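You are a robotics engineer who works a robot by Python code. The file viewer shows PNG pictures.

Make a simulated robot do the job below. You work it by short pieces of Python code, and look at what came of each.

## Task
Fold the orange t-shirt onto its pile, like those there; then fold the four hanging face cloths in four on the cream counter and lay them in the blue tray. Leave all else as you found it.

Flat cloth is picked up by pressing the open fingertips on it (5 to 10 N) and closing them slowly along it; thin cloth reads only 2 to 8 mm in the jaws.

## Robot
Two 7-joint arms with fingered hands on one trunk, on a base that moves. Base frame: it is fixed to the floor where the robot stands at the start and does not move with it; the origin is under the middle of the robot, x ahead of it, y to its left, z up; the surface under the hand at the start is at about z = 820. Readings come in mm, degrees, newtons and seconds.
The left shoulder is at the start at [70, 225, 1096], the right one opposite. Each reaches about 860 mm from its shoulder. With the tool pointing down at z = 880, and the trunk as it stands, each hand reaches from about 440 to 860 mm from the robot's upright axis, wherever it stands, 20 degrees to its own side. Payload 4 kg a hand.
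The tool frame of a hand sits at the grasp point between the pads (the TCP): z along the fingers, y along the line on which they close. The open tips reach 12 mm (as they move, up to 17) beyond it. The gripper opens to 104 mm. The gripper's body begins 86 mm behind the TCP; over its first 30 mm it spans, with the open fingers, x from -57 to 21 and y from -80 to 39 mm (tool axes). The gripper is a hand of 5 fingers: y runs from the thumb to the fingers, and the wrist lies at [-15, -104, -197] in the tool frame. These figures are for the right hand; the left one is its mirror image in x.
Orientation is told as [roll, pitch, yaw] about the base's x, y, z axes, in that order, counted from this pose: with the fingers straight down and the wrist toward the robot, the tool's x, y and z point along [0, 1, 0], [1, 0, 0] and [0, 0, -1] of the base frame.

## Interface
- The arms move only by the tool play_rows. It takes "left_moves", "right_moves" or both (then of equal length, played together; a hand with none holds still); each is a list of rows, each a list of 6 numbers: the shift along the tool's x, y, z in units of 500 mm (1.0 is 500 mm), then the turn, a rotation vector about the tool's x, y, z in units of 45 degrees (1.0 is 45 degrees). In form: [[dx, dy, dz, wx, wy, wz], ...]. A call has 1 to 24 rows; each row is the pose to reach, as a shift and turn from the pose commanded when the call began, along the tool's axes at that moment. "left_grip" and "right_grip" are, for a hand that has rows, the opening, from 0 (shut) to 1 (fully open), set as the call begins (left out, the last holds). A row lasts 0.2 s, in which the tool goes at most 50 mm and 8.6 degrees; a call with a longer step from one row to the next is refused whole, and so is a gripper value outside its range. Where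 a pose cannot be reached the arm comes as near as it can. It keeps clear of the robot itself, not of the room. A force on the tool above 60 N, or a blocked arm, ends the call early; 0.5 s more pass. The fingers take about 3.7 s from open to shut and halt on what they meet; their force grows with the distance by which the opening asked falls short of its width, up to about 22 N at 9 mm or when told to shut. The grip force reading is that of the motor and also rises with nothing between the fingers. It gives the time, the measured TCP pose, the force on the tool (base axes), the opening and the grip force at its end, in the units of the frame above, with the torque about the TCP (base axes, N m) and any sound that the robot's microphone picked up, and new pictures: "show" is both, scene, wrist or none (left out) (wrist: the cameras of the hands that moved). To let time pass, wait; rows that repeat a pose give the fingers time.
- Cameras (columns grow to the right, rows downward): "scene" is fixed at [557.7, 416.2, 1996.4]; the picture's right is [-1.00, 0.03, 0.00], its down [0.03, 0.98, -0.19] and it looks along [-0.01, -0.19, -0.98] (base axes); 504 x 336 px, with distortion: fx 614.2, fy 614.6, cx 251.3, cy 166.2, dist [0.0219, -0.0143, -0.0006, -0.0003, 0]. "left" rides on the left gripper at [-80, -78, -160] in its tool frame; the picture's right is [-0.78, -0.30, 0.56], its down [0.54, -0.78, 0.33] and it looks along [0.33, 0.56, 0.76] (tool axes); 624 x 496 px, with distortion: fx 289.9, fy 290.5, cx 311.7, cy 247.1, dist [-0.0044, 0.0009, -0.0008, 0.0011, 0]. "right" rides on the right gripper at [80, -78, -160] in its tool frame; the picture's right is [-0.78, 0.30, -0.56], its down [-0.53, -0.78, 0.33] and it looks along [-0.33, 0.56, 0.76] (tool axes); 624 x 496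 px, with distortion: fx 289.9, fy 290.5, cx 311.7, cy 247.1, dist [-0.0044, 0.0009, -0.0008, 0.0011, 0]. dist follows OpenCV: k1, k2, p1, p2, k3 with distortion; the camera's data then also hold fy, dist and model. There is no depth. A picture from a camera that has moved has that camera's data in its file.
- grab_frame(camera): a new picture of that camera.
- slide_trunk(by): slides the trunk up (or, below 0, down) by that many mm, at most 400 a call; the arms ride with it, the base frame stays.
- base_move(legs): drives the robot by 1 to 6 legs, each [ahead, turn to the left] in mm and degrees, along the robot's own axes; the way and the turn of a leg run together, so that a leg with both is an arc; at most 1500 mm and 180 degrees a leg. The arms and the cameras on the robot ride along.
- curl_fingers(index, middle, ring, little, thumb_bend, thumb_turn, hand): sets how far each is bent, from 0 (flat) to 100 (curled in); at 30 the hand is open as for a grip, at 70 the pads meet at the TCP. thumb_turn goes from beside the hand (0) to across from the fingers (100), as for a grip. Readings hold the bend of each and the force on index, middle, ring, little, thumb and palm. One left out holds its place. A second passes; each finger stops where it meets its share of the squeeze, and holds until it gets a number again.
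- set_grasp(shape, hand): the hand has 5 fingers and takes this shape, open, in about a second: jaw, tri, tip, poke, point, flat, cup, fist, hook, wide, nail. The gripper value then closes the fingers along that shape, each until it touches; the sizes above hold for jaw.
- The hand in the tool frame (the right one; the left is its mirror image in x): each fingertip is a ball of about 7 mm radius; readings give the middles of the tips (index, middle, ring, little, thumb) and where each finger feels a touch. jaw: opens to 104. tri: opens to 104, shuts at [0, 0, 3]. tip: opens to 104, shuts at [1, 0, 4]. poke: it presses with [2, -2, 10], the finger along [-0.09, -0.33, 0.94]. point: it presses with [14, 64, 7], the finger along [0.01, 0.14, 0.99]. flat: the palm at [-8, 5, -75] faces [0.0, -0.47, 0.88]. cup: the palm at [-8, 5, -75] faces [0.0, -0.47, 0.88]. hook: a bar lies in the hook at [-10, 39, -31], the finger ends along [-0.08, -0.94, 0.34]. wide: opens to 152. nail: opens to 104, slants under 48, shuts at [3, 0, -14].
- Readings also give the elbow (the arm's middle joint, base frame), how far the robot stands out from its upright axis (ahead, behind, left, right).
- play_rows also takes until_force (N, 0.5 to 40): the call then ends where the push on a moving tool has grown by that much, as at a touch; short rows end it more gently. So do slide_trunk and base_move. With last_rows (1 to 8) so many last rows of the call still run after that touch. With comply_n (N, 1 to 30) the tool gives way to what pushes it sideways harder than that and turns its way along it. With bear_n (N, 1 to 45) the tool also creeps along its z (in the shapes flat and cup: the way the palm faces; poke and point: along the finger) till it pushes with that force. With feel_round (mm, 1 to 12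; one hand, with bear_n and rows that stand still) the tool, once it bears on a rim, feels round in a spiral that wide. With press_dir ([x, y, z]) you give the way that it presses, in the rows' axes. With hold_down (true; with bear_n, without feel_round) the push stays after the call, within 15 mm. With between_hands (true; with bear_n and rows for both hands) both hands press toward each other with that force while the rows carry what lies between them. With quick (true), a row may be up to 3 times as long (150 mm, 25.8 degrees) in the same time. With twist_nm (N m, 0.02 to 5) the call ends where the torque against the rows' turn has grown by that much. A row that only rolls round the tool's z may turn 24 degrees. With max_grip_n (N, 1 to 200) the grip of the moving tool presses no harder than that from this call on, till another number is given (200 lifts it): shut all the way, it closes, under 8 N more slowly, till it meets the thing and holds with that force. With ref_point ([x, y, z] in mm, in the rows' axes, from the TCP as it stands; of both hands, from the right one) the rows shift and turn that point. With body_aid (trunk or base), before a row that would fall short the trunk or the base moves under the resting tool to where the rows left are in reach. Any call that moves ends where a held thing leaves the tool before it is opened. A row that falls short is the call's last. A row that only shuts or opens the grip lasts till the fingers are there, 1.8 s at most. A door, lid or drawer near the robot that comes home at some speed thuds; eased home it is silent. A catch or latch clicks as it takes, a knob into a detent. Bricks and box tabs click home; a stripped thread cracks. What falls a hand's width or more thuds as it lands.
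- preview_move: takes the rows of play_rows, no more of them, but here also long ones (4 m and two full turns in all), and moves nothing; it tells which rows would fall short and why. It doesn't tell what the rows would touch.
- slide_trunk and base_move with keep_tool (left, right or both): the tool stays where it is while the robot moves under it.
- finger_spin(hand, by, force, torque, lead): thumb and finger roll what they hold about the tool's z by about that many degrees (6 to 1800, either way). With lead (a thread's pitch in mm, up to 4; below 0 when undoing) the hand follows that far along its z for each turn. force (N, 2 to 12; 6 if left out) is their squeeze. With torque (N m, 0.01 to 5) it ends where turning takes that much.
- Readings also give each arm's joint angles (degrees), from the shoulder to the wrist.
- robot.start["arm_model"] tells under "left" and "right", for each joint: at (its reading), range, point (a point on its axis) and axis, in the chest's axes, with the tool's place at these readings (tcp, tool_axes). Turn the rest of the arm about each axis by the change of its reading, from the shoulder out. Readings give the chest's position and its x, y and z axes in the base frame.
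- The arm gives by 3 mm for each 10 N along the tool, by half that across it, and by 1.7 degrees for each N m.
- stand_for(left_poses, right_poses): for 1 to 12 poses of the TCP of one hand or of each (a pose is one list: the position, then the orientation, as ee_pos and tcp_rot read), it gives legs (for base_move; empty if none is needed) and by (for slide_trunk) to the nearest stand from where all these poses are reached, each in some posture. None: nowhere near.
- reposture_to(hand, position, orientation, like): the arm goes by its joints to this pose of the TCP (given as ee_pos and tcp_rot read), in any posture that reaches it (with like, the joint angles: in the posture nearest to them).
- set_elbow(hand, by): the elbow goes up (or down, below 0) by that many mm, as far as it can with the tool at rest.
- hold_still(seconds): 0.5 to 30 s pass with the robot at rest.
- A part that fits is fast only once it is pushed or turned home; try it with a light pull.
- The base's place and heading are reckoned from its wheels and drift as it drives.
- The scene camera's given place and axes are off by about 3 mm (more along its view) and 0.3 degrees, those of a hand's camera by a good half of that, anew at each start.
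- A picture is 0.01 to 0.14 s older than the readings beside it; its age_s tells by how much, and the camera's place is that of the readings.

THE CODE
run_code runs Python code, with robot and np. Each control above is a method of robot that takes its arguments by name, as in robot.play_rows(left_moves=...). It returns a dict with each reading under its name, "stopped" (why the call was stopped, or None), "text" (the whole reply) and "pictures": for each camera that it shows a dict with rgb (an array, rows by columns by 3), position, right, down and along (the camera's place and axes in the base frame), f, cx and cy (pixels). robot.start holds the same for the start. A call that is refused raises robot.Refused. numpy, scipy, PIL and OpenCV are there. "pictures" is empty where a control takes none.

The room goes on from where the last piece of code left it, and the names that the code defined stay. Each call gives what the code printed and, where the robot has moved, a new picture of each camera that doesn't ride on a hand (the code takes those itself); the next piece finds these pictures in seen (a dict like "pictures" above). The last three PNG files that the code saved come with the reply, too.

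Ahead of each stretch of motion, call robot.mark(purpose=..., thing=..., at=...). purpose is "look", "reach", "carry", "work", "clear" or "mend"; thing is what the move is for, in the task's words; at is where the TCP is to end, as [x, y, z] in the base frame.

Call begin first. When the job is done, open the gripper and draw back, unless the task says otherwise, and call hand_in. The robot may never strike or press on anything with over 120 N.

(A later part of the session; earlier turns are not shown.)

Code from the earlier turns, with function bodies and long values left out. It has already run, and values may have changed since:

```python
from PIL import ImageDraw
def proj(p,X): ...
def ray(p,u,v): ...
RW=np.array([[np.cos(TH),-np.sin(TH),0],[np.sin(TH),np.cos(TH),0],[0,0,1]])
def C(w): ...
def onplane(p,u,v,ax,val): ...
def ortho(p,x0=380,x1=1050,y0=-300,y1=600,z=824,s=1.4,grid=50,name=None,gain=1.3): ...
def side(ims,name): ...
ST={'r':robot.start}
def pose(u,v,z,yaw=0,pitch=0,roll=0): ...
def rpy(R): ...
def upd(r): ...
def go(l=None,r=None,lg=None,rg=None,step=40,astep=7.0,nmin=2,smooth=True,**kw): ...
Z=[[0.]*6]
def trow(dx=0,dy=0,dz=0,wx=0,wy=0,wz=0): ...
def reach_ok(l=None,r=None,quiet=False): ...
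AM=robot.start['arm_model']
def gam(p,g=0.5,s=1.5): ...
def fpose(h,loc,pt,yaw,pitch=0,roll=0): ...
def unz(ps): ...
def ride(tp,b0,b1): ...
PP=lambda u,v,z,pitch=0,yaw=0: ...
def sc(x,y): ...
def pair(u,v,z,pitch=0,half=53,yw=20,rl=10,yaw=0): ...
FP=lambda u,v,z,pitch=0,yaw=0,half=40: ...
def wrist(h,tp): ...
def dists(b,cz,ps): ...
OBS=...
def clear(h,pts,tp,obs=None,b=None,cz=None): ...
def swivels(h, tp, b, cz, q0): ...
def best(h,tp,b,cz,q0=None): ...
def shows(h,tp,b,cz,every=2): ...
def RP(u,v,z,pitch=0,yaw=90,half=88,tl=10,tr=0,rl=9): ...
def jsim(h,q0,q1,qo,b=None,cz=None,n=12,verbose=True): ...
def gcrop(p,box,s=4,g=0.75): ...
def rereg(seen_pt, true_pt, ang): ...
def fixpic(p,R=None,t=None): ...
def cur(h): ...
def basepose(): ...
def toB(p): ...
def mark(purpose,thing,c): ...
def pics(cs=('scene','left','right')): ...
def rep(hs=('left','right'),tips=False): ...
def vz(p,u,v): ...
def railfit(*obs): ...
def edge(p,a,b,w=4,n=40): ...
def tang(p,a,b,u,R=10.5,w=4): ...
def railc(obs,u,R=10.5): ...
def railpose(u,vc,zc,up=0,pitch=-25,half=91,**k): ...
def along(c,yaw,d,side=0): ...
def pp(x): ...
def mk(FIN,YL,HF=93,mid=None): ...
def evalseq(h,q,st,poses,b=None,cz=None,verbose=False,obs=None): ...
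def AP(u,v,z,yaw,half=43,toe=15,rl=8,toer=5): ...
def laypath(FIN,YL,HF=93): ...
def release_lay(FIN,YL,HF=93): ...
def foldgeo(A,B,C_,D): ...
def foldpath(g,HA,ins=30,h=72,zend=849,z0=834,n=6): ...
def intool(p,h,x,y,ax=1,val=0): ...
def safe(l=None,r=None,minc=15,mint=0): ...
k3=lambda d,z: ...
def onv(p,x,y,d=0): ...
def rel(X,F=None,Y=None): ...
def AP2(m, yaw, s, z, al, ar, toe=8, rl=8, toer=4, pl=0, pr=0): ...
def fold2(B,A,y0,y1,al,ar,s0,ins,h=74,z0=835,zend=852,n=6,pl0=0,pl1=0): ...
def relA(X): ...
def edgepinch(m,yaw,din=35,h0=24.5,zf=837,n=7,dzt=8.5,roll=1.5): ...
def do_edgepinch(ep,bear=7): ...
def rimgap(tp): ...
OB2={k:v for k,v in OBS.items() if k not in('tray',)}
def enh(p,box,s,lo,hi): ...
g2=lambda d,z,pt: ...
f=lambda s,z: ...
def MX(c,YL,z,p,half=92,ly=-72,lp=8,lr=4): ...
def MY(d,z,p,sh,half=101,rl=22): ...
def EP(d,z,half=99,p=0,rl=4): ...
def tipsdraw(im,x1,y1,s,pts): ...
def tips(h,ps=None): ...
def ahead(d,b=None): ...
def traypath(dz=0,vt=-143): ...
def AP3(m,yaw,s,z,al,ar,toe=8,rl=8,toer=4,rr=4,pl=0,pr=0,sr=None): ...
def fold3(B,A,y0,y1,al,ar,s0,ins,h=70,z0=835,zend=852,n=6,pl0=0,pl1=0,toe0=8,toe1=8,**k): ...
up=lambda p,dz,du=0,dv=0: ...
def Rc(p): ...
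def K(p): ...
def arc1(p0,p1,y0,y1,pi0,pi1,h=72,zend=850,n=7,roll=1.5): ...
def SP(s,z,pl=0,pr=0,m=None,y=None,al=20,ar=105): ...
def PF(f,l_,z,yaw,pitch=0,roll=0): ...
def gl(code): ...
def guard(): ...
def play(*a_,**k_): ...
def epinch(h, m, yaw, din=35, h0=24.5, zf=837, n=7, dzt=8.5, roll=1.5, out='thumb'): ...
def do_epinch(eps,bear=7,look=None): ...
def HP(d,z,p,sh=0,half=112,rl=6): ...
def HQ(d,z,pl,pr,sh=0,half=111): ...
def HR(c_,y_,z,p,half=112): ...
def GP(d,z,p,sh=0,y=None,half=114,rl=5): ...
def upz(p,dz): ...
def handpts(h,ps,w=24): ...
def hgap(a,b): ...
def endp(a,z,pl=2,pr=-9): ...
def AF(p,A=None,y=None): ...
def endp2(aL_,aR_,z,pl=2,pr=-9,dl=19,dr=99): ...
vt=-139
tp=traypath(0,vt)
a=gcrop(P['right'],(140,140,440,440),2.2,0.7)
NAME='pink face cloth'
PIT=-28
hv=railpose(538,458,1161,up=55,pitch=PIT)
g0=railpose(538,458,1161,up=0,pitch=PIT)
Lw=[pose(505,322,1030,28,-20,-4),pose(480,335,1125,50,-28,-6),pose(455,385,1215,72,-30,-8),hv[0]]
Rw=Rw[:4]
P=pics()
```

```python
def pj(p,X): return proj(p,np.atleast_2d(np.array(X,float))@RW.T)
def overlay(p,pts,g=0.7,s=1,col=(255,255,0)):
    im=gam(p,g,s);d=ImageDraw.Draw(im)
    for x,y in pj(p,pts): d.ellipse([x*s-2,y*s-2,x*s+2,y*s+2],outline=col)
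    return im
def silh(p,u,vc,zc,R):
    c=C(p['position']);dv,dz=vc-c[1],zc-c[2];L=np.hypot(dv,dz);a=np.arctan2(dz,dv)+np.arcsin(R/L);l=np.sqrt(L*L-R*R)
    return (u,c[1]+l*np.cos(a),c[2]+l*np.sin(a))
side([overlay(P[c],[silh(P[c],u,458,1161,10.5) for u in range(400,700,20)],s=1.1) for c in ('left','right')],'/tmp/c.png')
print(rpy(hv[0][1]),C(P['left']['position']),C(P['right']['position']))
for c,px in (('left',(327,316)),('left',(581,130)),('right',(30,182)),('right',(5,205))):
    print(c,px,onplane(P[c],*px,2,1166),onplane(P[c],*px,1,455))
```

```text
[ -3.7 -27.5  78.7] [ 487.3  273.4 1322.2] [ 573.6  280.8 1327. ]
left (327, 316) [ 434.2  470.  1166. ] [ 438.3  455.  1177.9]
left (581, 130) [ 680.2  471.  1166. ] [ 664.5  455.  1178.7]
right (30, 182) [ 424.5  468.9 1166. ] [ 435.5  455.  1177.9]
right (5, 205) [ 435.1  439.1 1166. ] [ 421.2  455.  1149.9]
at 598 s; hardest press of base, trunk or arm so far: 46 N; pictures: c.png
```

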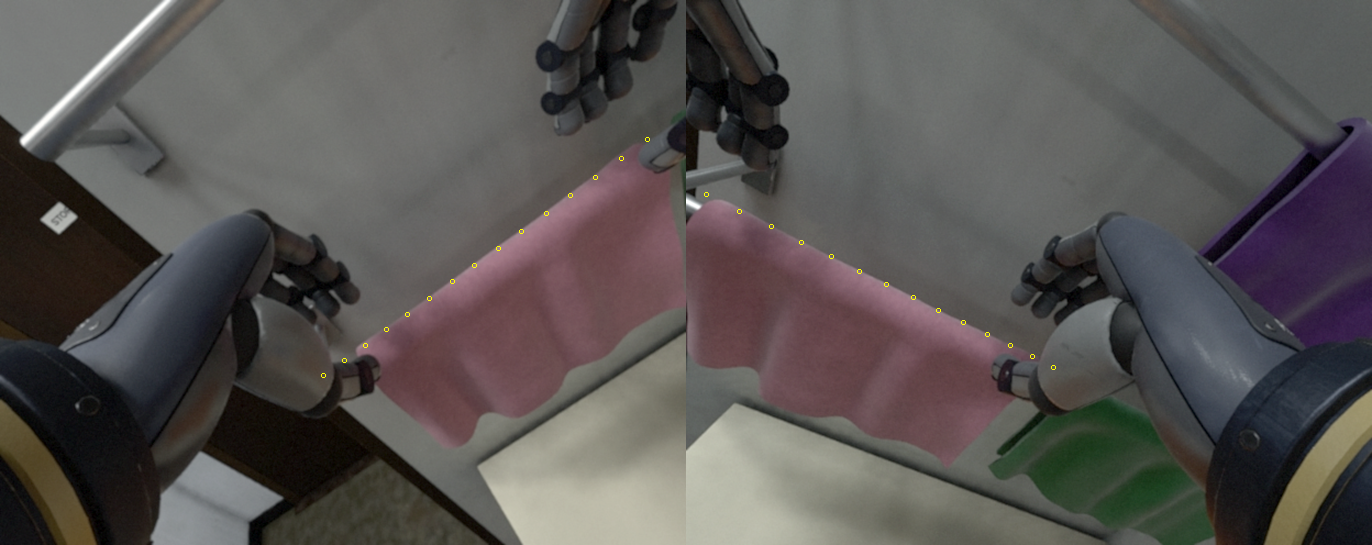

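```python
def ov2(p,box,s,us,g=0.6):
    im=gcrop(p,box,s,g);d=ImageDraw.Draw(im)
    for u in us:
        arc=[(u,458+10.5*np.cos(a),1161+10.5*np.sin(a)) for a in np.radians(np.arange(45,181,15))]+[(u,447.5,z) for z in (1140,1120,1100)]
        xy=[((x-box[0])*s,(y-box[1])*s) for x,y in pj(p,arc)];d.line(xy,fill=(0,255,255));d.text(xy[0],str(u),fill=(0,255,255))
    return im
side([ov2(P['left'],(290,280,400,390),4,(420,440,460)),ov2(P['left'],(524,90,624,200),4,(640,660,680,700)),ov2(P['right'],(0,150,110,260),4,(410,430,450))],'/tmp/a.png')
side([ov2(P['right'],(240,290,370,440),4,(640,660,680,700))],'/tmp/b.png')
```

```text
at 598 s; hardest press of base, trunk or arm so far: 46 N; pictures: a.png, b.png
```

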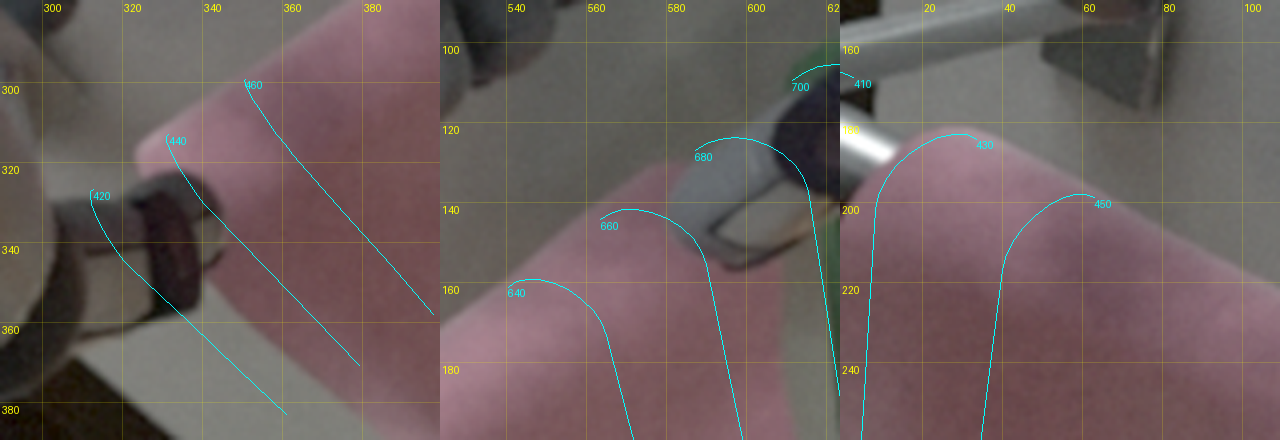

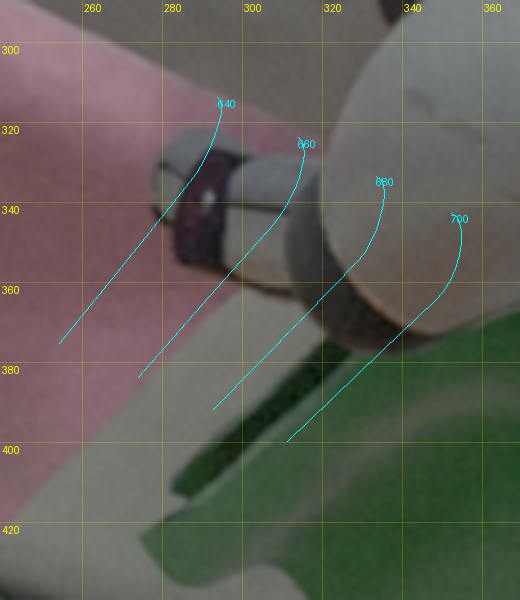

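```python
UM=550;PIT=-35;VC=457.5;ZC=1161
w=[railpose(UM,VC,ZC,up=24,pitch=PIT),railpose(UM,VC,ZC,up=0,pitch=PIT)]
print(safe(*unz(w),minc=10,mint=-5))
go(*w[0],step=25)
rep(tips=True)
P=pics(('left','right'))
side([gam(P['left'],0.7,1),gam(P['right'],0.7,1)],'/tmp/c.png')
if ST['ok']:
    go(*w[1],step=8,until_force=6)
    rep(tips=True)
    P=pics(('left','right'))
    side([gcrop(P['left'],(220,200,400,380),3.4,0.7),gcrop(P['right'],(220,200,400,380),3.4,0.7)],'/tmp/b.png')
```

```text
left end q [36, 10, -37, 114, -37, -103, 52] elb [ 159.  315. 1071.] err 0 {'torso': 29}
right end q [59, 5, -33, 60, 71, -47, -31] elb [ 567.  -12. 1170.] err 0 {}
True
t 598.7 stopped: None base [135.7 -71.   41.8] chest z 1326.0 []
  left [ 459.3  441.8 1183.2] rpy [ -2.3 -34.   78.1] F [1.1 0.1 0.6] w 32.3 ff [0.1, 0.0, 0.0, 0.0, 0.1, 0.1] elb [ 174.7  312.3 1078. ] q [38, 8, -38, 115, -38, -106, 49]
    tips [[469.9, 461.5, 1192.3], [453.5, 466.2, 1192.7], [436.2, 467.1, 1196.2], [421.3, 466.1, 1206.9], [455.5, 423.9, 1167.4]]
  right [ 642.5  441.9 1183.3] rpy [  9.2 -34.8  89.6] F [-1.4  2.  -0.6] w 32.0 ff [0.1, 0.1, 0.0, 0.0, 0.0, 0.1] elb [ 573.7  -21.4 1173. ] q [59, 7, -32, 64, 70, -50, -26]
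    tips [[635.8, 462.5, 1194.0], [652.8, 464.1, 1191.6], [669.6, 464.0, 1193.7], [686.6, 460.1, 1202.6], [641.6, 423.9, 1167.1]]
t 600.3 stopped: None base [135.6 -70.9  41.8] chest z 1325.9 []
  left [ 458.5  456.2 1163.6] rpy [ -2.2 -34.5  77.6] F [1.6 0.  0.7] w 32.3 ff [0.0, 0.0, 0.0, 0.0, 0.0, 0.0] elb [ 157.5  313.2 1070. ] q [36, 10, -37, 114, -37, -102, 51]
    tips [[469.2, 475.8, 1172.9], [452.8, 480.6, 1173.3], [435.6, 481.6, 1176.8], [420.7, 480.7, 1187.5], [454.6, 438.5, 1147.6]]
  right [ 639.8  455.6 1163.1] rpy [  8.9 -35.2  90.3] F [-1.5  0.7  0.9] w 32.0 ff [0.0, 0.0, 0.1, 0.1, 0.0, 0.1] elb [ 564.5  -12.1 1170. ] q [59, 5, -32, 59, 72, -47, -32]
    tips [[633.0, 476.0, 1173.9], [649.9, 477.8, 1171.6], [666.7, 477.8, 1173.8], [683.7, 474.0, 1182.7], [639.2, 437.6, 1146.7]]
at 601 s; hardest press of base, trunk or arm so far: 46 N; pictures: scene, c.png, b.png
```

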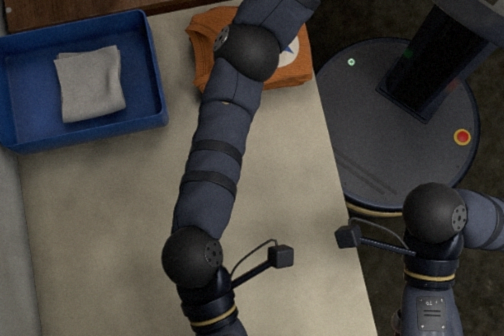

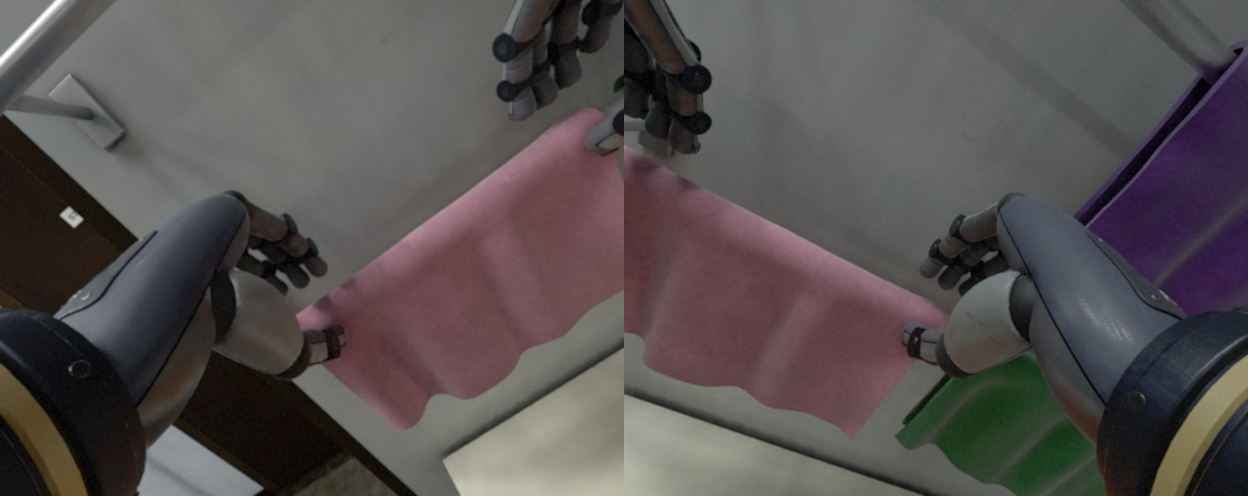

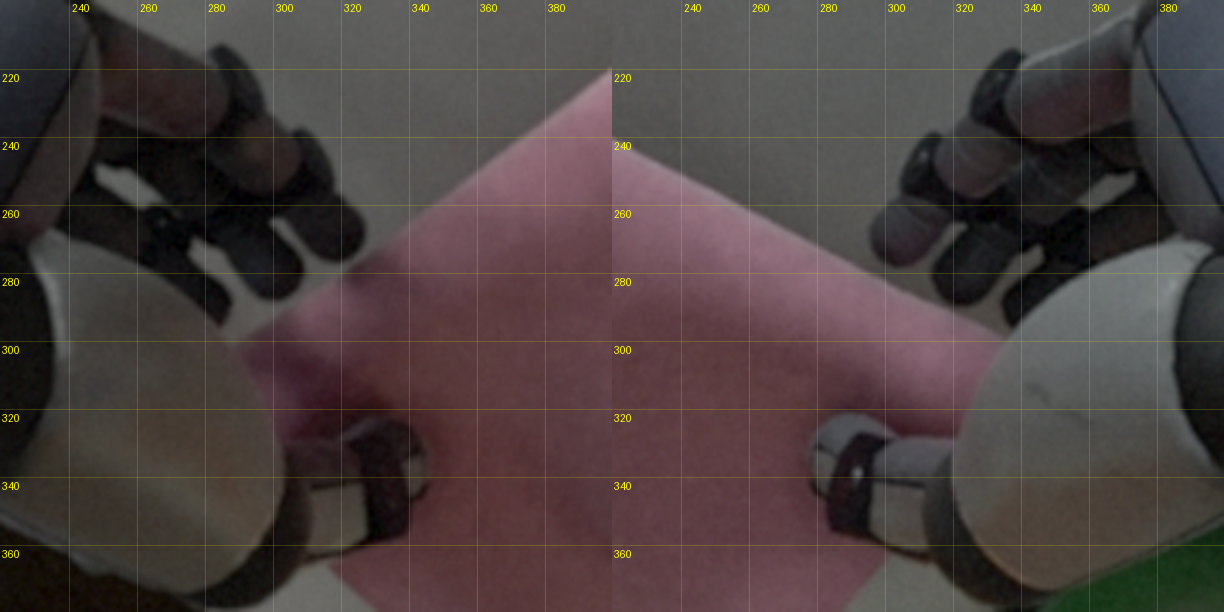

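```python
upd(robot.play_rows(left_moves=Z*2,right_moves=Z*2,left_grip=0.0,right_grip=0.0,max_grip_n=7))
rep(tips=True)
wl,wr=ST['r']['left_gripper_width'],ST['r']['right_gripper_width']
P=pics(('left','right'))
side([gcrop(P['left'],(220,200,400,380),3.4,0.6),gcrop(P['right'],(220,200,400,380),3.4,0.6)],'/tmp/b.png')
```

```text
t 602.9 stopped: None base [135.8 -70.9  41.8] chest z 1326.0 []
  left [ 458.2  456.8 1165.4] rpy [ -1.8 -34.7  77.3] F [2.2 3.4 2.6] w 7.5 ff [0.0, 0.0, 0.0, 0.1, 0.0, 0.0] elb [ 158.7  313.9 1071. ] q [36, 10, -37, 114, -37, -102, 51]
    tips [[467.7, 470.3, 1169.2], [449.2, 472.3, 1168.6], [431.4, 470.9, 1167.9], [415.9, 465.7, 1176.9], [455.5, 443.8, 1151.1]]
  right [ 639.8  457.  1165.9] rpy [  8.8 -35.5  90.5] F [-0.5  4.3  2.5] w 7.8 ff [0.0, 0.0, 0.0, 0.0, 0.0, 0.0] elb [ 564.8  -11.1 1172. ] q [59, 5, -32, 59, 72, -47, -32]
    tips [[632.4, 468.4, 1169.3], [649.5, 470.7, 1167.6], [667.0, 469.9, 1166.3], [684.1, 457.5, 1173.2], [638.9, 442.4, 1150.6]]
at 603 s; hardest press of base, trunk or arm so far: 46 N; pictures: scene, b.png
```

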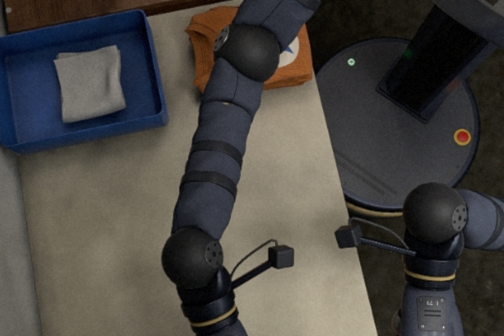

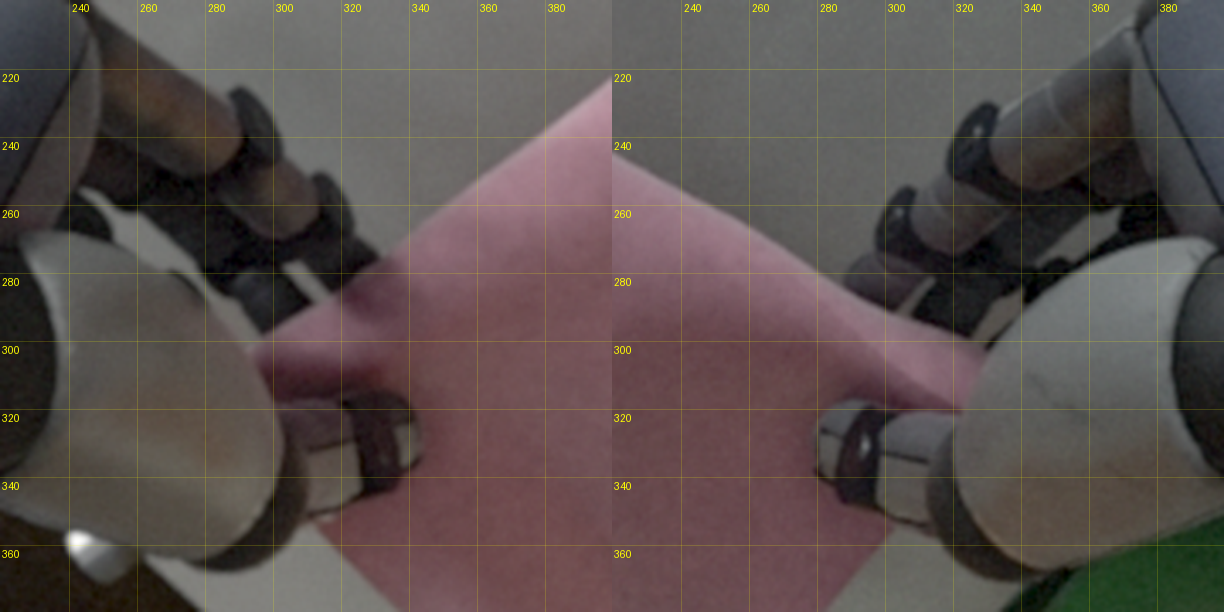

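```python
LIFT=[1.5,3,4.5,6,7.2,8.4,9.5,10.5,11.4,12.2,13,13.8,14.6,15.6,17,19]
rows=[trow(dz=-d) for d in LIFT]
upd(robot.play_rows(left_moves=rows,right_moves=rows,max_grip_n=11))
rep(tips=True)
P=pics(('left','right'))
side([gcrop(P['left'],(220,200,420,400),3.2,0.6),gcrop(P['right'],(200,200,400,400),3.2,0.6)],'/tmp/b.png')
```

```text
t 607.7 stopped: None base [135.6 -70.9  41.8] chest z 1325.9 []
  left [ 455.3  446.3 1179.5] rpy [ -1.6 -34.6  77.3] F [ 1.1  2.3 -1.2] w 3.7 ff [0.1, 0.0, 0.0, 0.0, 0.1, 0.0] elb [ 167.7  312.9 1075. ] q [37, 9, -37, 115, -38, -105, 49]
    tips [[462.3, 453.7, 1180.2], [446.5, 457.6, 1181.1], [429.2, 454.8, 1179.7], [413.5, 453.1, 1190.6], [454.7, 439.5, 1171.2]]
  right [ 643.2  444.8 1178.7] rpy [  8.9 -35.2  90.3] F [-1.   1.9 -0.3] w 2.0 ff [0.1, 0.0, 0.0, 0.0, 0.1, 0.0] elb [ 572.   -19.9 1172. ] q [59, 7, -32, 63, 71, -49, -29]
    tips [[636.1, 452.7, 1179.2], [655.4, 453.0, 1177.5], [670.7, 449.2, 1178.5], [687.8, 443.1, 1183.6], [642.0, 437.3, 1169.4]]
at 608 s; hardest press of base, trunk or arm so far: 46 N; pictures: scene, b.png
```

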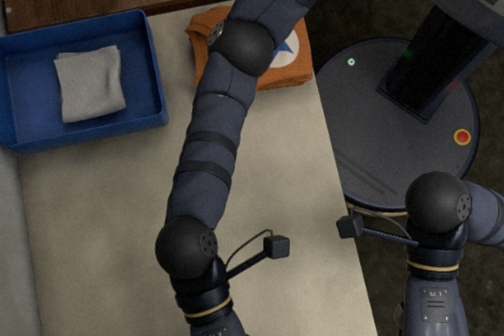

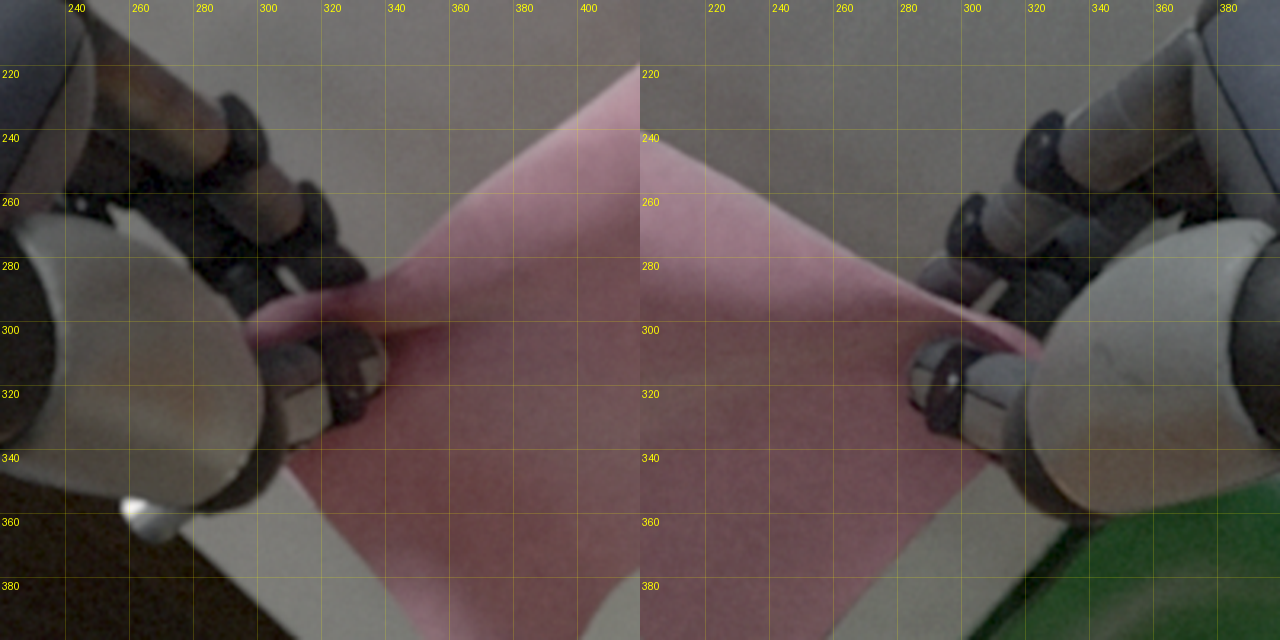

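```python
FIN=(590,208);YL=32
def laypath(FIN,YL,HF=93,pe=-30):
    return [RP(*along(FIN,YL,d),z,p,YL,half=HF) for d,z,p in ((122,934,-35),(88,903,-34),(48,868,-32),(12,846,pe),(0,841,pe))]
def release_lay(FIN,YL,HF=93,pe=-30):
    mark('clear',NAME,RP(*along(FIN,YL,-40),900,-20,YL,half=HF)[1])
    go(*RP(*along(FIN,YL,-4),845,pe,YL,half=HF),lg=0.27,rg=0.27,nmin=5)
    b=[RP(*along(FIN,YL,-36),848,pe+3,YL,half=HF),RP(*along(FIN,YL,-40),895,-18,YL,half=HF)]
    if ST['ok']: go(*unz(b),step=22)
W1=[RP(550,432,1203,-37,90,half=94),RP(552,375,1212,-42,88,half=94),RP(562,312,1195,-44,80,half=94)]
W2=[RP(620,300,1110,-38,58,half=94),RP(*along(FIN,YL,142),970,-35,YL,half=94)]
OBS['lowc']=((680,443,1030),(950,535,1175));OBS['lowr']=((395,449,1152),(950,535,1170));OB2['lowc']=OBS['lowc'];OB2['lowr']=OBS['lowr']
allp=W1+W2+laypath(FIN,YL,94)+[RP(*along(FIN,YL,-36),848,-27,YL,half=94)]
for i,h in enumerate(('left','right')):
    evalseq(h,ST['r'][h+'_joint angles'],cur(h),[x[i] for x in allp],verbose=True)
print(reach_ok(*unz(allp)))
```

```text
l [ 456.  432. 1203.] (0, 7, 30, 'torso') [40, 7, -39, 117, -40, -108, 46] [ 183.  313. 1083.]
   l [ 458.  378. 1212.] (0, 3, 23, 'torso') [40, 5, -48, 120, -48, -112, 46] [ 194.  300. 1080.]
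   l [ 469.  328. 1195.] (0, 4, 20, 'torso') [36, 4, -55, 123, -50, -110, 47] [ 185.  285. 1066.]
   l [ 540.  350. 1110.] (0, 9, 22, 'torso') [32, 15, -50, 116, -26, -80, 55] [ 127.  315. 1058.]
   l [661. 363. 970.] (0, 31, 41, 'torso') [40, 14, -57, 76, -9, -30, 55] [ 158.  334. 1085.]
   l [644. 352. 934.] (0, 36, 39, 'torso') [34, 13, -55, 76, -16, -27, 57] [ 141.  317. 1065.]
   l [615. 334. 903.] (0, 37, 39, 'torso') [28, 14, -54, 79, -21, -27, 59] [ 115.  302. 1047.]
   l [581. 313. 868.] (0, 38, 41, 'torso') [22, 16, -53, 82, -26, -27, 60] [  86.  285. 1031.]
   l [550. 294. 846.] (0, 39, 44, 'torso') [17, 17, -52, 85, -28, -27, 61] [  61.  274. 1023.]
   l [540. 288. 841.] (0, 40, 46, 'torso') [15, 17, -52, 86, -30, -27, 62] [  51.  268. 1020.]
   l [510. 269. 848.] (0, 43, 51, 'torso') [13, 22, -54, 94, -25, -33, 60] [  27.  276. 1023.]
   r [ 644.  432. 1203.] (0, 31, 42, 'torso') [59, 9, -31, 68, 71, -50, -26] [ 580.  -30. 1170.]
   r [ 646.  372. 1212.] (0, 35, 47, 'torso') [50, 17, -27, 85, 70, -49, -21] [ 585.  -88. 1133.]
   r [ 655.  296. 1195.] (0, 41, 58, 'torso') [37, 26, -22, 103, 62, -45, -10] [ 574. -166. 1096.]
   r [ 700.  250. 1110.] (0, 35, 60, 'torso') [22, 22, -16, 109, 29, -47, 9] [ 517. -191. 1048.]
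   r [760. 204. 970.] (0, 27, 23, 'torso') [10, 4, -4, 96, -7, -34, 19] [ 407. -158. 1004.]
   r [743. 193. 934.] (0, 25, 20, 'torso') [5, 2, -3, 95, -9, -28, 20] [ 383. -169.  999.]
   r [714. 175. 903.] (0, 24, 17, 'torso') [-1, 1, -3, 96, -11, -24, 20] [ 353. -185.  996.]
   r [681. 154. 868.] (0, 22, 8, 'torso') [-7, -1, -2, 97, -13, -21, 21] [ 321. -202.  996.]
   r [650. 135. 846.] (0, 21, 2, 'torso') [-12, -2, -2, 99, -14, -19, 21] [ 294. -217.  999.]
   r [640. 128. 841.] (0, 21, -1, 'torso') [-14, -2, -2, 99, -14, -18, 21] [ 284. -222. 1001.]
   r [609. 109. 848.] (0, 21, -4, 'torso') [-19, -2, -3, 106, -14, -23, 20] [ 261. -242. 1008.]
True
at 608 s; hardest press of base, trunk or arm so far: 46 N; pictures: scene
```

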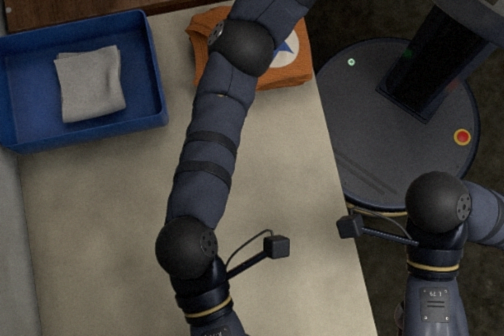

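```python
mark('carry',NAME,laypath(FIN,YL,94)[-1][1])
go(*unz(W1),step=28,max_grip_n=200)
rep()
P=pics(('left','right'));a=[gam(P['left'],0.7,1),gam(P['right'],0.7,1)]
side(a,'/tmp/c.png')
if ST['ok']:
    go(*unz([W2[0],RP(*along(FIN,YL,142),990,-35,YL,half=94)]),step=34)
    rep()
    P=pics();side([gam(P['left'],0.7,1),gam(P['right'],0.7,1)],'/tmp/b.png')
```

```text
t 610.2 stopped: None base [135.6 -70.9  41.8] chest z 1325.9 []
  left [ 469.8  328.4 1194.7] rpy [  0.2 -43.3  66.6] F [-0.7  0.2  1.6] w 0.0 ff [0.0, 0.0, 0.1, 0.0, 0.0, 0.0] elb [ 182.9  271.5 1059. ] q [34, 2, -54, 123, -52, -108, 46]
  right [ 655.   295.3 1195.5] rpy [  8.6 -44.   80.1] F [-2.5  1.8  1.1] w 0.0 ff [0.0, 0.0, 0.1, 0.1, 0.1, 0.0] elb [ 572.7 -165.7 1096. ] q [37, 26, -22, 103, 62, -46, -10]
t 613.5 stopped: None base [135.6 -70.9  41.8] chest z 1325.8 []
  left [660.3 362.5 990.6] rpy [ -2.1 -34.3  19.7] F [0.2 1.2 2. ] w 0.0 ff [0.1, 0.0, 0.0, 0.0, 0.0, 0.0] elb [ 156.8  332.8 1084. ] q [40, 14, -54, 79, -5, -33, 48]
  right [759.6 203.7 989.2] rpy [  9.  -34.9  32.3] F [-2.2  1.2  1.4] w 0.0 ff [0.0, 0.0, 0.1, 0.0, 0.0, 0.0] elb [ 437.2 -180.  1011. ] q [12, 11, -10, 99, -9, -38, 30]
at 614 s; hardest press of base, trunk or arm so far: 46 N; pictures: scene, c.png, b.png
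```

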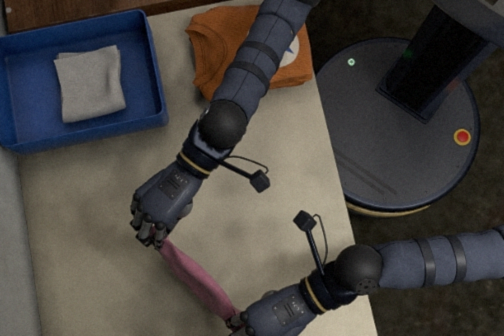

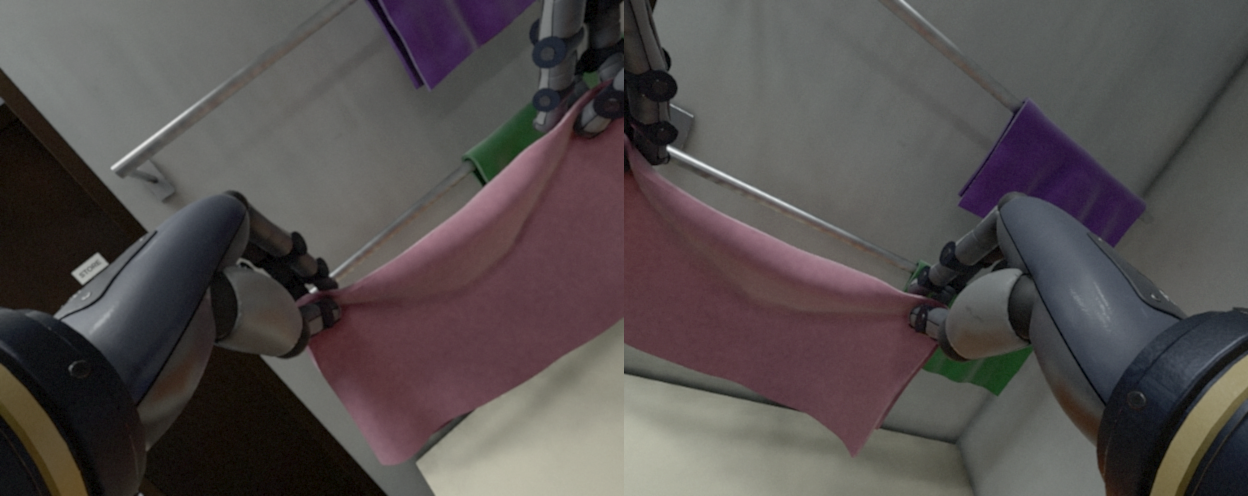

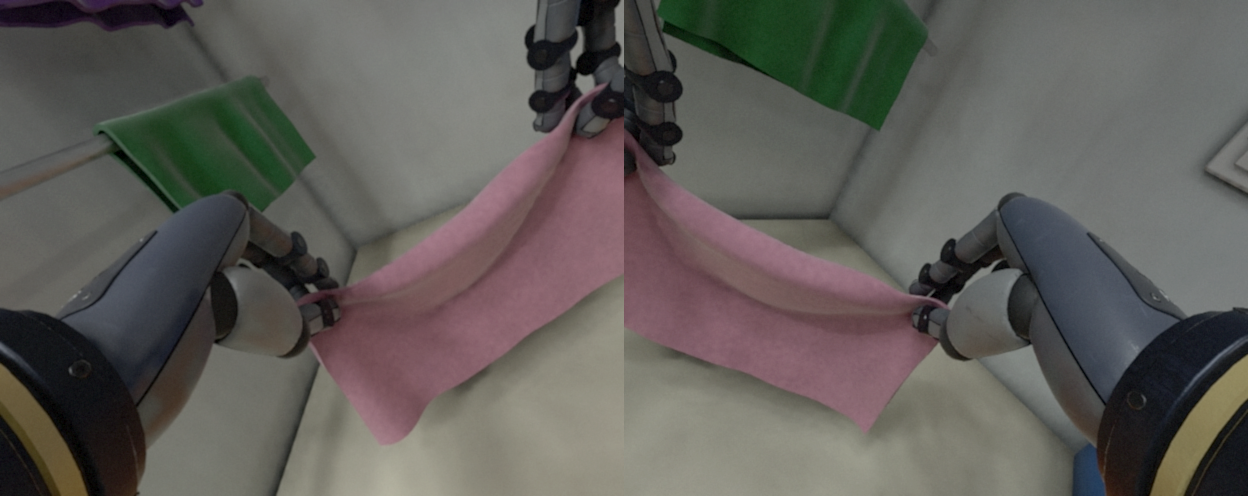

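```python
def onv(p,x,y,c,yaw,off=0):
    o,d=ray(p,x,y);o=C(o);d=C(d);n=np.array([np.cos(np.radians(yaw)),np.sin(np.radians(yaw)),0]);c3=np.array([c[0],c[1],0.])+n*off
    X=o+d*((c3-o)@n)/(d@n);return np.round(X),round(float((X-c3)@np.array([-n[1],n[0],0])))
cc=(cur('left')[0]+cur('right')[0])/2
for off in (0,10,20):
    print(off,[onv(P['right'],*px,cc,YL,off) for px in ((243,432),(120,372),(20,338))],[onv(P['left'],*px,cc,YL,off) for px in ((390,444),(470,378),(600,288))])
side([gcrop(P['left'],(280,260,520,460),2.6,0.6),gcrop(P['right'],(100,260,340,460),2.6,0.6)],'/tmp/b.png')
ortho(P['scene'],600,820,140,400,z=950,s=3,grid=20,name='/tmp/a.png')
```

```text
0 [(array([771., 185., 848.]), -116), (array([713., 278., 861.]), -6), (array([676., 338., 856.]), 65)] [(array([642., 392., 841.]), 129), (array([687., 320., 854.]), 43), (array([749., 221., 858.]), -74)]
10 [(array([782., 186., 834.]), -121), (array([721., 285., 848.]), -4), (array([681., 349., 842.]), 71)] [(array([648., 402., 827.]), 133), (array([696., 324., 841.]), 42), (array([761., 220., 845.]), -81)]
20 [(array([793., 187., 819.]), -125), (array([728., 292., 834.]), -2), (array([686., 359., 828.]), 77)] [(array([654., 411., 813.]), 138), (array([705., 329., 828.]), 42), (array([774., 218., 832.]), -89)]
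at 614 s; hardest press of base, trunk or arm so far: 46 N; pictures: b.png, a.png
```

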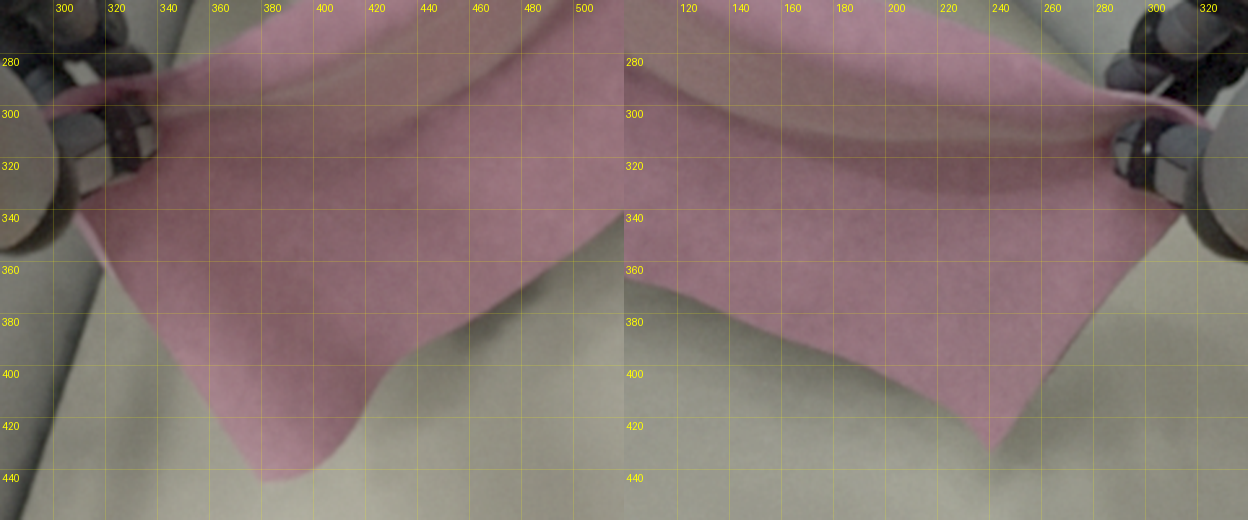

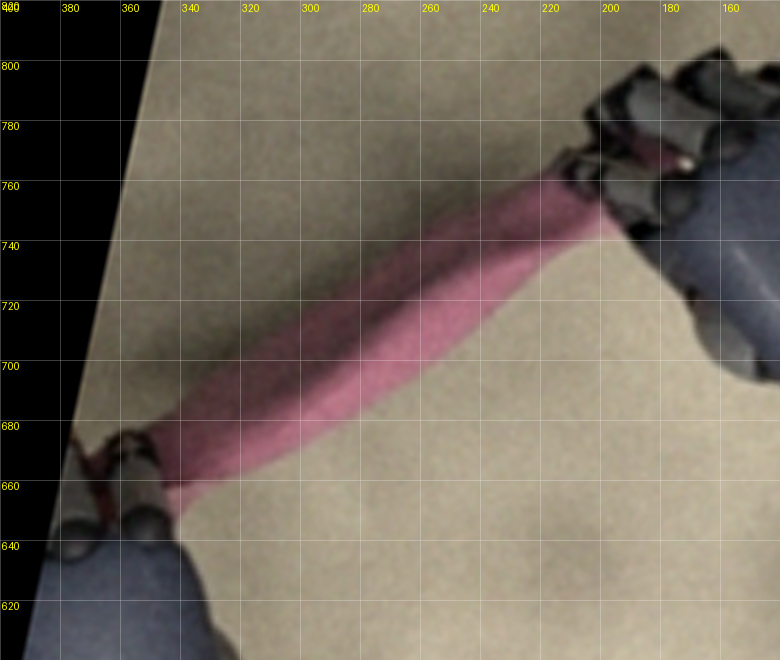

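```python
HF=97
lp=[RP(*along(FIN,YL,d),z,p,YL,half=hf) for d,z,p,hf in ((126,966,-35,96),(100,938,-35,HF),(66,900,-34,HF),(32,868,-32,HF),(2,846,-30,HF),(-12,841,-30,HF))]
print(safe(*unz(lp),minc=8,mint=-10))
go(*unz(lp),step=26)
rep(tips=True)
P=pics();side([gam(P['left'],0.7,1),gam(P['right'],0.7,1)],'/tmp/b.png')
ortho(P['scene'],480,820,40,420,z=826,s=2.6,grid=20,name='/tmp/a.png')
```

```text
left end q [11, 17, -48, 88, -28, -26, 56] elb [  38.  253. 1014.] err 0 {}
right end q [-16, 2, -6, 101, -23, -19, 34] elb [ 291. -246. 1003.] err 0 {'pile': 15, 'torso': 14}
True
t 617.0 stopped: None base [135.7 -71.   41.8] chest z 1325.7 []
  left [528.7 283.4 840.5] rpy [ -3.2 -29.6  20.4] F [-1.7 -0.1  0.9] w 0.0 ff [0.1, 0.1, 0.1, 0.1, 0.0, 0.0] elb [  38.2  253.1 1014. ] q [11, 17, -48, 88, -28, -26, 57]
    tips [[538.9, 278.7, 841.0], [531.2, 295.5, 838.8], [515.9, 307.4, 839.1], [511.3, 321.7, 849.9], [523.8, 278.8, 833.7]]
  right [630.4 120.  841.9] rpy [  8.8 -30.   31.9] F [-0.   2.7  1.4] w 0.0 ff [0.0, 0.0, 0.0, 0.1, 0.0, 0.0] elb [ 323.2 -271.1 1005. ] q [-14, 10, -13, 101, -36, -24, 54]
    tips [[631.7, 129.7, 840.8], [642.1, 116.1, 839.7], [646.0, 98.1, 840.4], [652.6, 81.3, 847.0], [624.4, 114.7, 833.6]]
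at 617 s; hardest press of base, trunk or arm so far: 46 N; pictures: scene, b.png, a.png
```

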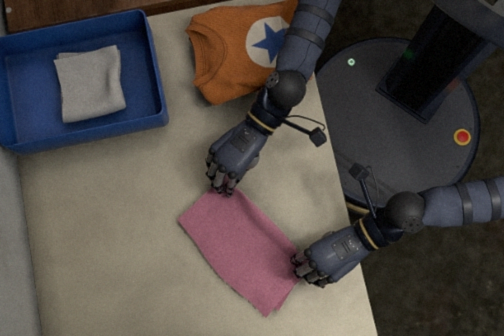

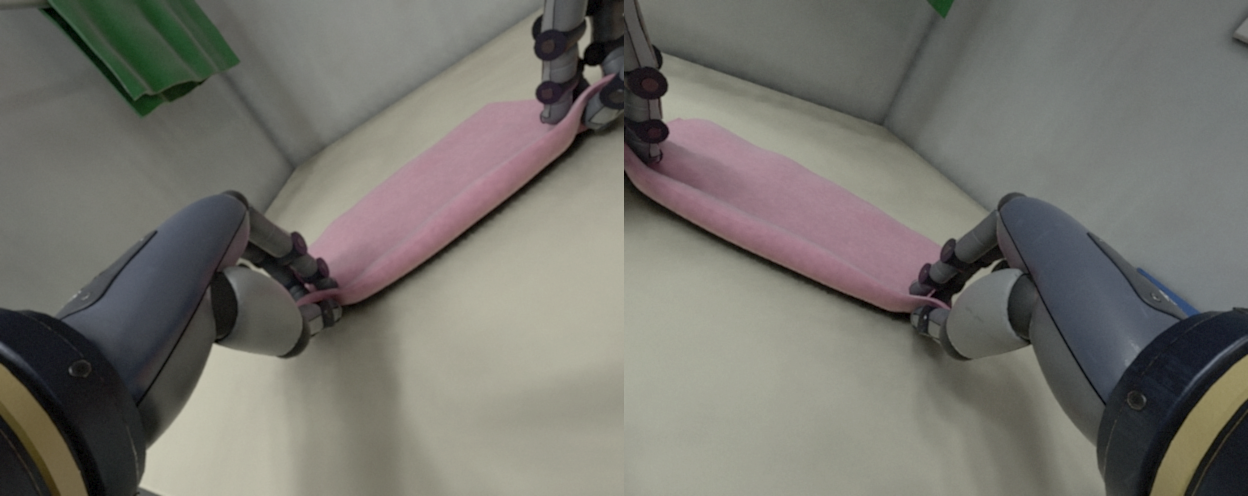

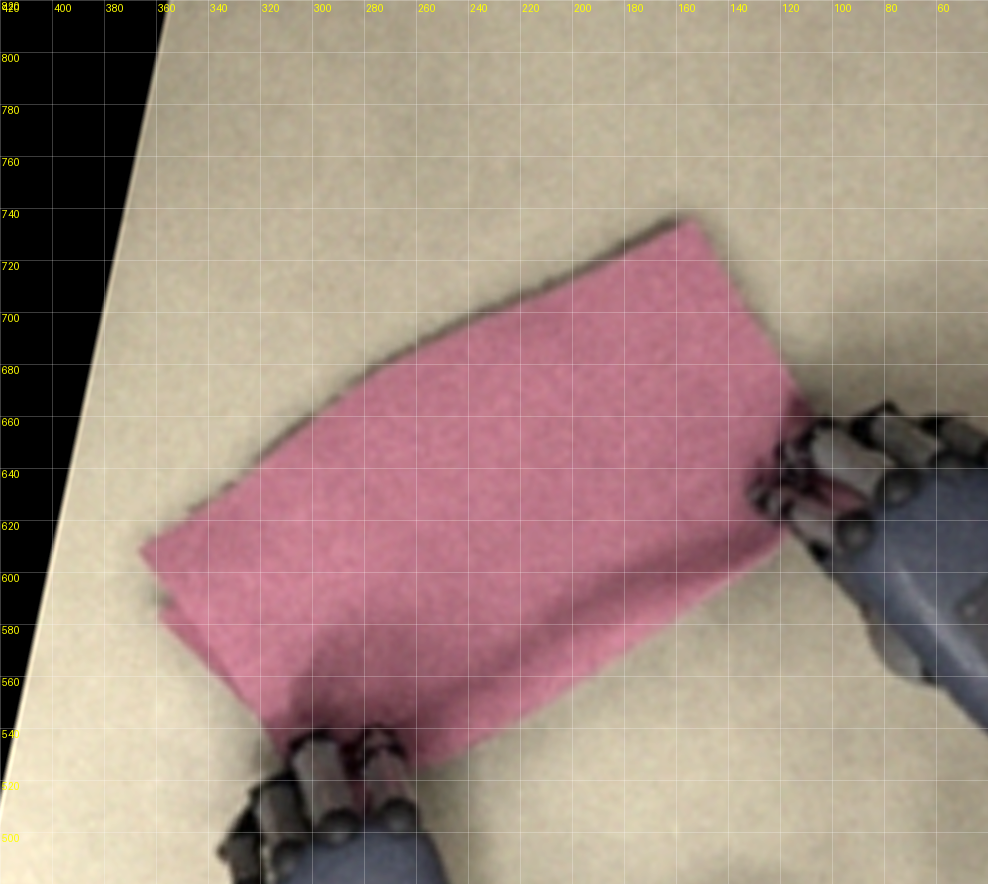

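```python
fr=[robot.grab_frame(camera='scene')['pictures']['scene'] for _ in range(6)]
pav=dict(fr[0]);pav['rgb']=np.mean([f['rgb'].astype(float) for f in fr],0).astype(np.uint8)
def savg(n=6):
    fr=[robot.grab_frame(camera='scene')['pictures']['scene'] for _ in range(n)]
    p=dict(fr[0]);p['rgb']=np.mean([f['rgb'].astype(float) for f in fr],0).astype(np.uint8);return p
side([ortho(pav,520,700,260,390,z=826,s=5,grid=0),gcrop(P['right'],(20,90,200,230),4,0.7)],'/tmp/a.png')
```

```text
at 617 s; hardest press of base, trunk or arm so far: 46 N; pictures: a.png
```

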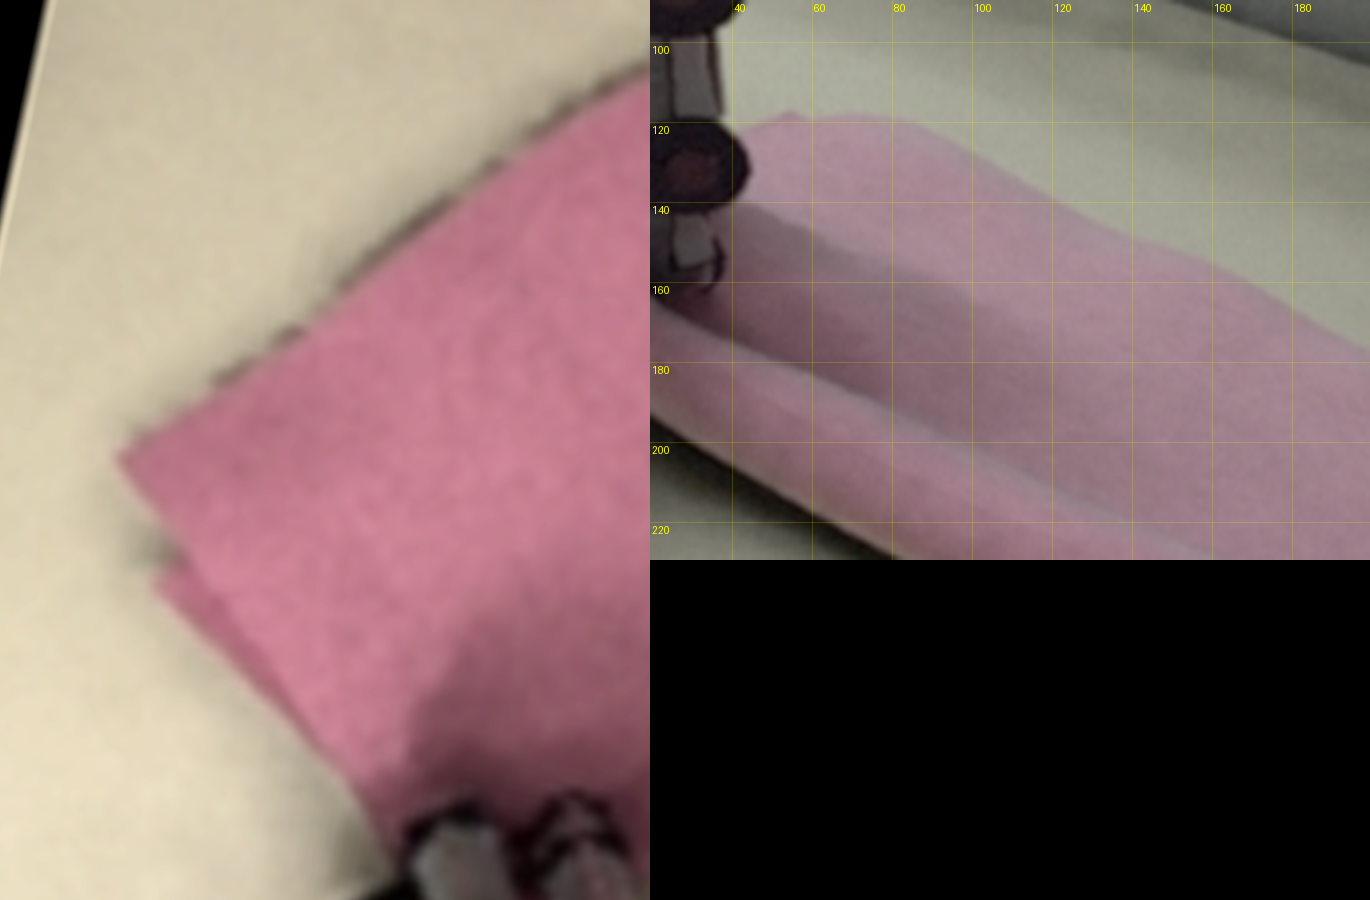

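```python
mark('mend',NAME,RP(*along(FIN,YL,170,-10),992,-42,YL,half=HF)[1])
w=[RP(*along(FIN,YL,d,s_),z,p,YL,half=HF) for d,z,p,s_ in ((30,900,-34,0),(90,975,-40,-4),(135,998,-44,-8),(172,992,-45,-10))]
ok=safe(*unz(w),minc=8,mint=-10);print(ok)
if ok:
    go(*unz(w),step=36)
    rep()
    P=pics();side([gcrop(P['left'],(280,260,520,496),2.6,0.6),gcrop(P['right'],(0,230,340,496),2.2,0.6)],'/tmp/b.png')
```

```text
left end q [35, 6, -45, 70, -26, -19, 54] elb [ 174.  294. 1065.] err 0 {'torso': 25}
right end q [13, 16, -14, 91, -26, -24, 51] elb [ 462. -195. 1019.] err 0 {'pile': 29}
True
t 619.3 stopped: None base [135.6 -70.9  41.8] chest z 1326.0 []
  left [689.5 373.7 991.8] rpy [  0.9 -44.   17.9] F [-1.   1.2  0.8] w 0.0 ff [0.1, 0.0, 0.0, 0.0, 0.0, 0.1] elb [ 174.4  292.9 1066. ] q [36, 6, -45, 69, -25, -19, 54]
  right [793.4 208.7 991.5] rpy [  9.4 -44.7  31.6] F [-2.6  1.6  1.4] w 0.0 ff [0.0, 0.0, 0.1, 0.0, 0.0, 0.1] elb [ 462.7 -194.  1021. ] q [14, 16, -15, 91, -26, -24, 51]
at 620 s; hardest press of base, trunk or arm so far: 46 N; pictures: scene, b.png
```

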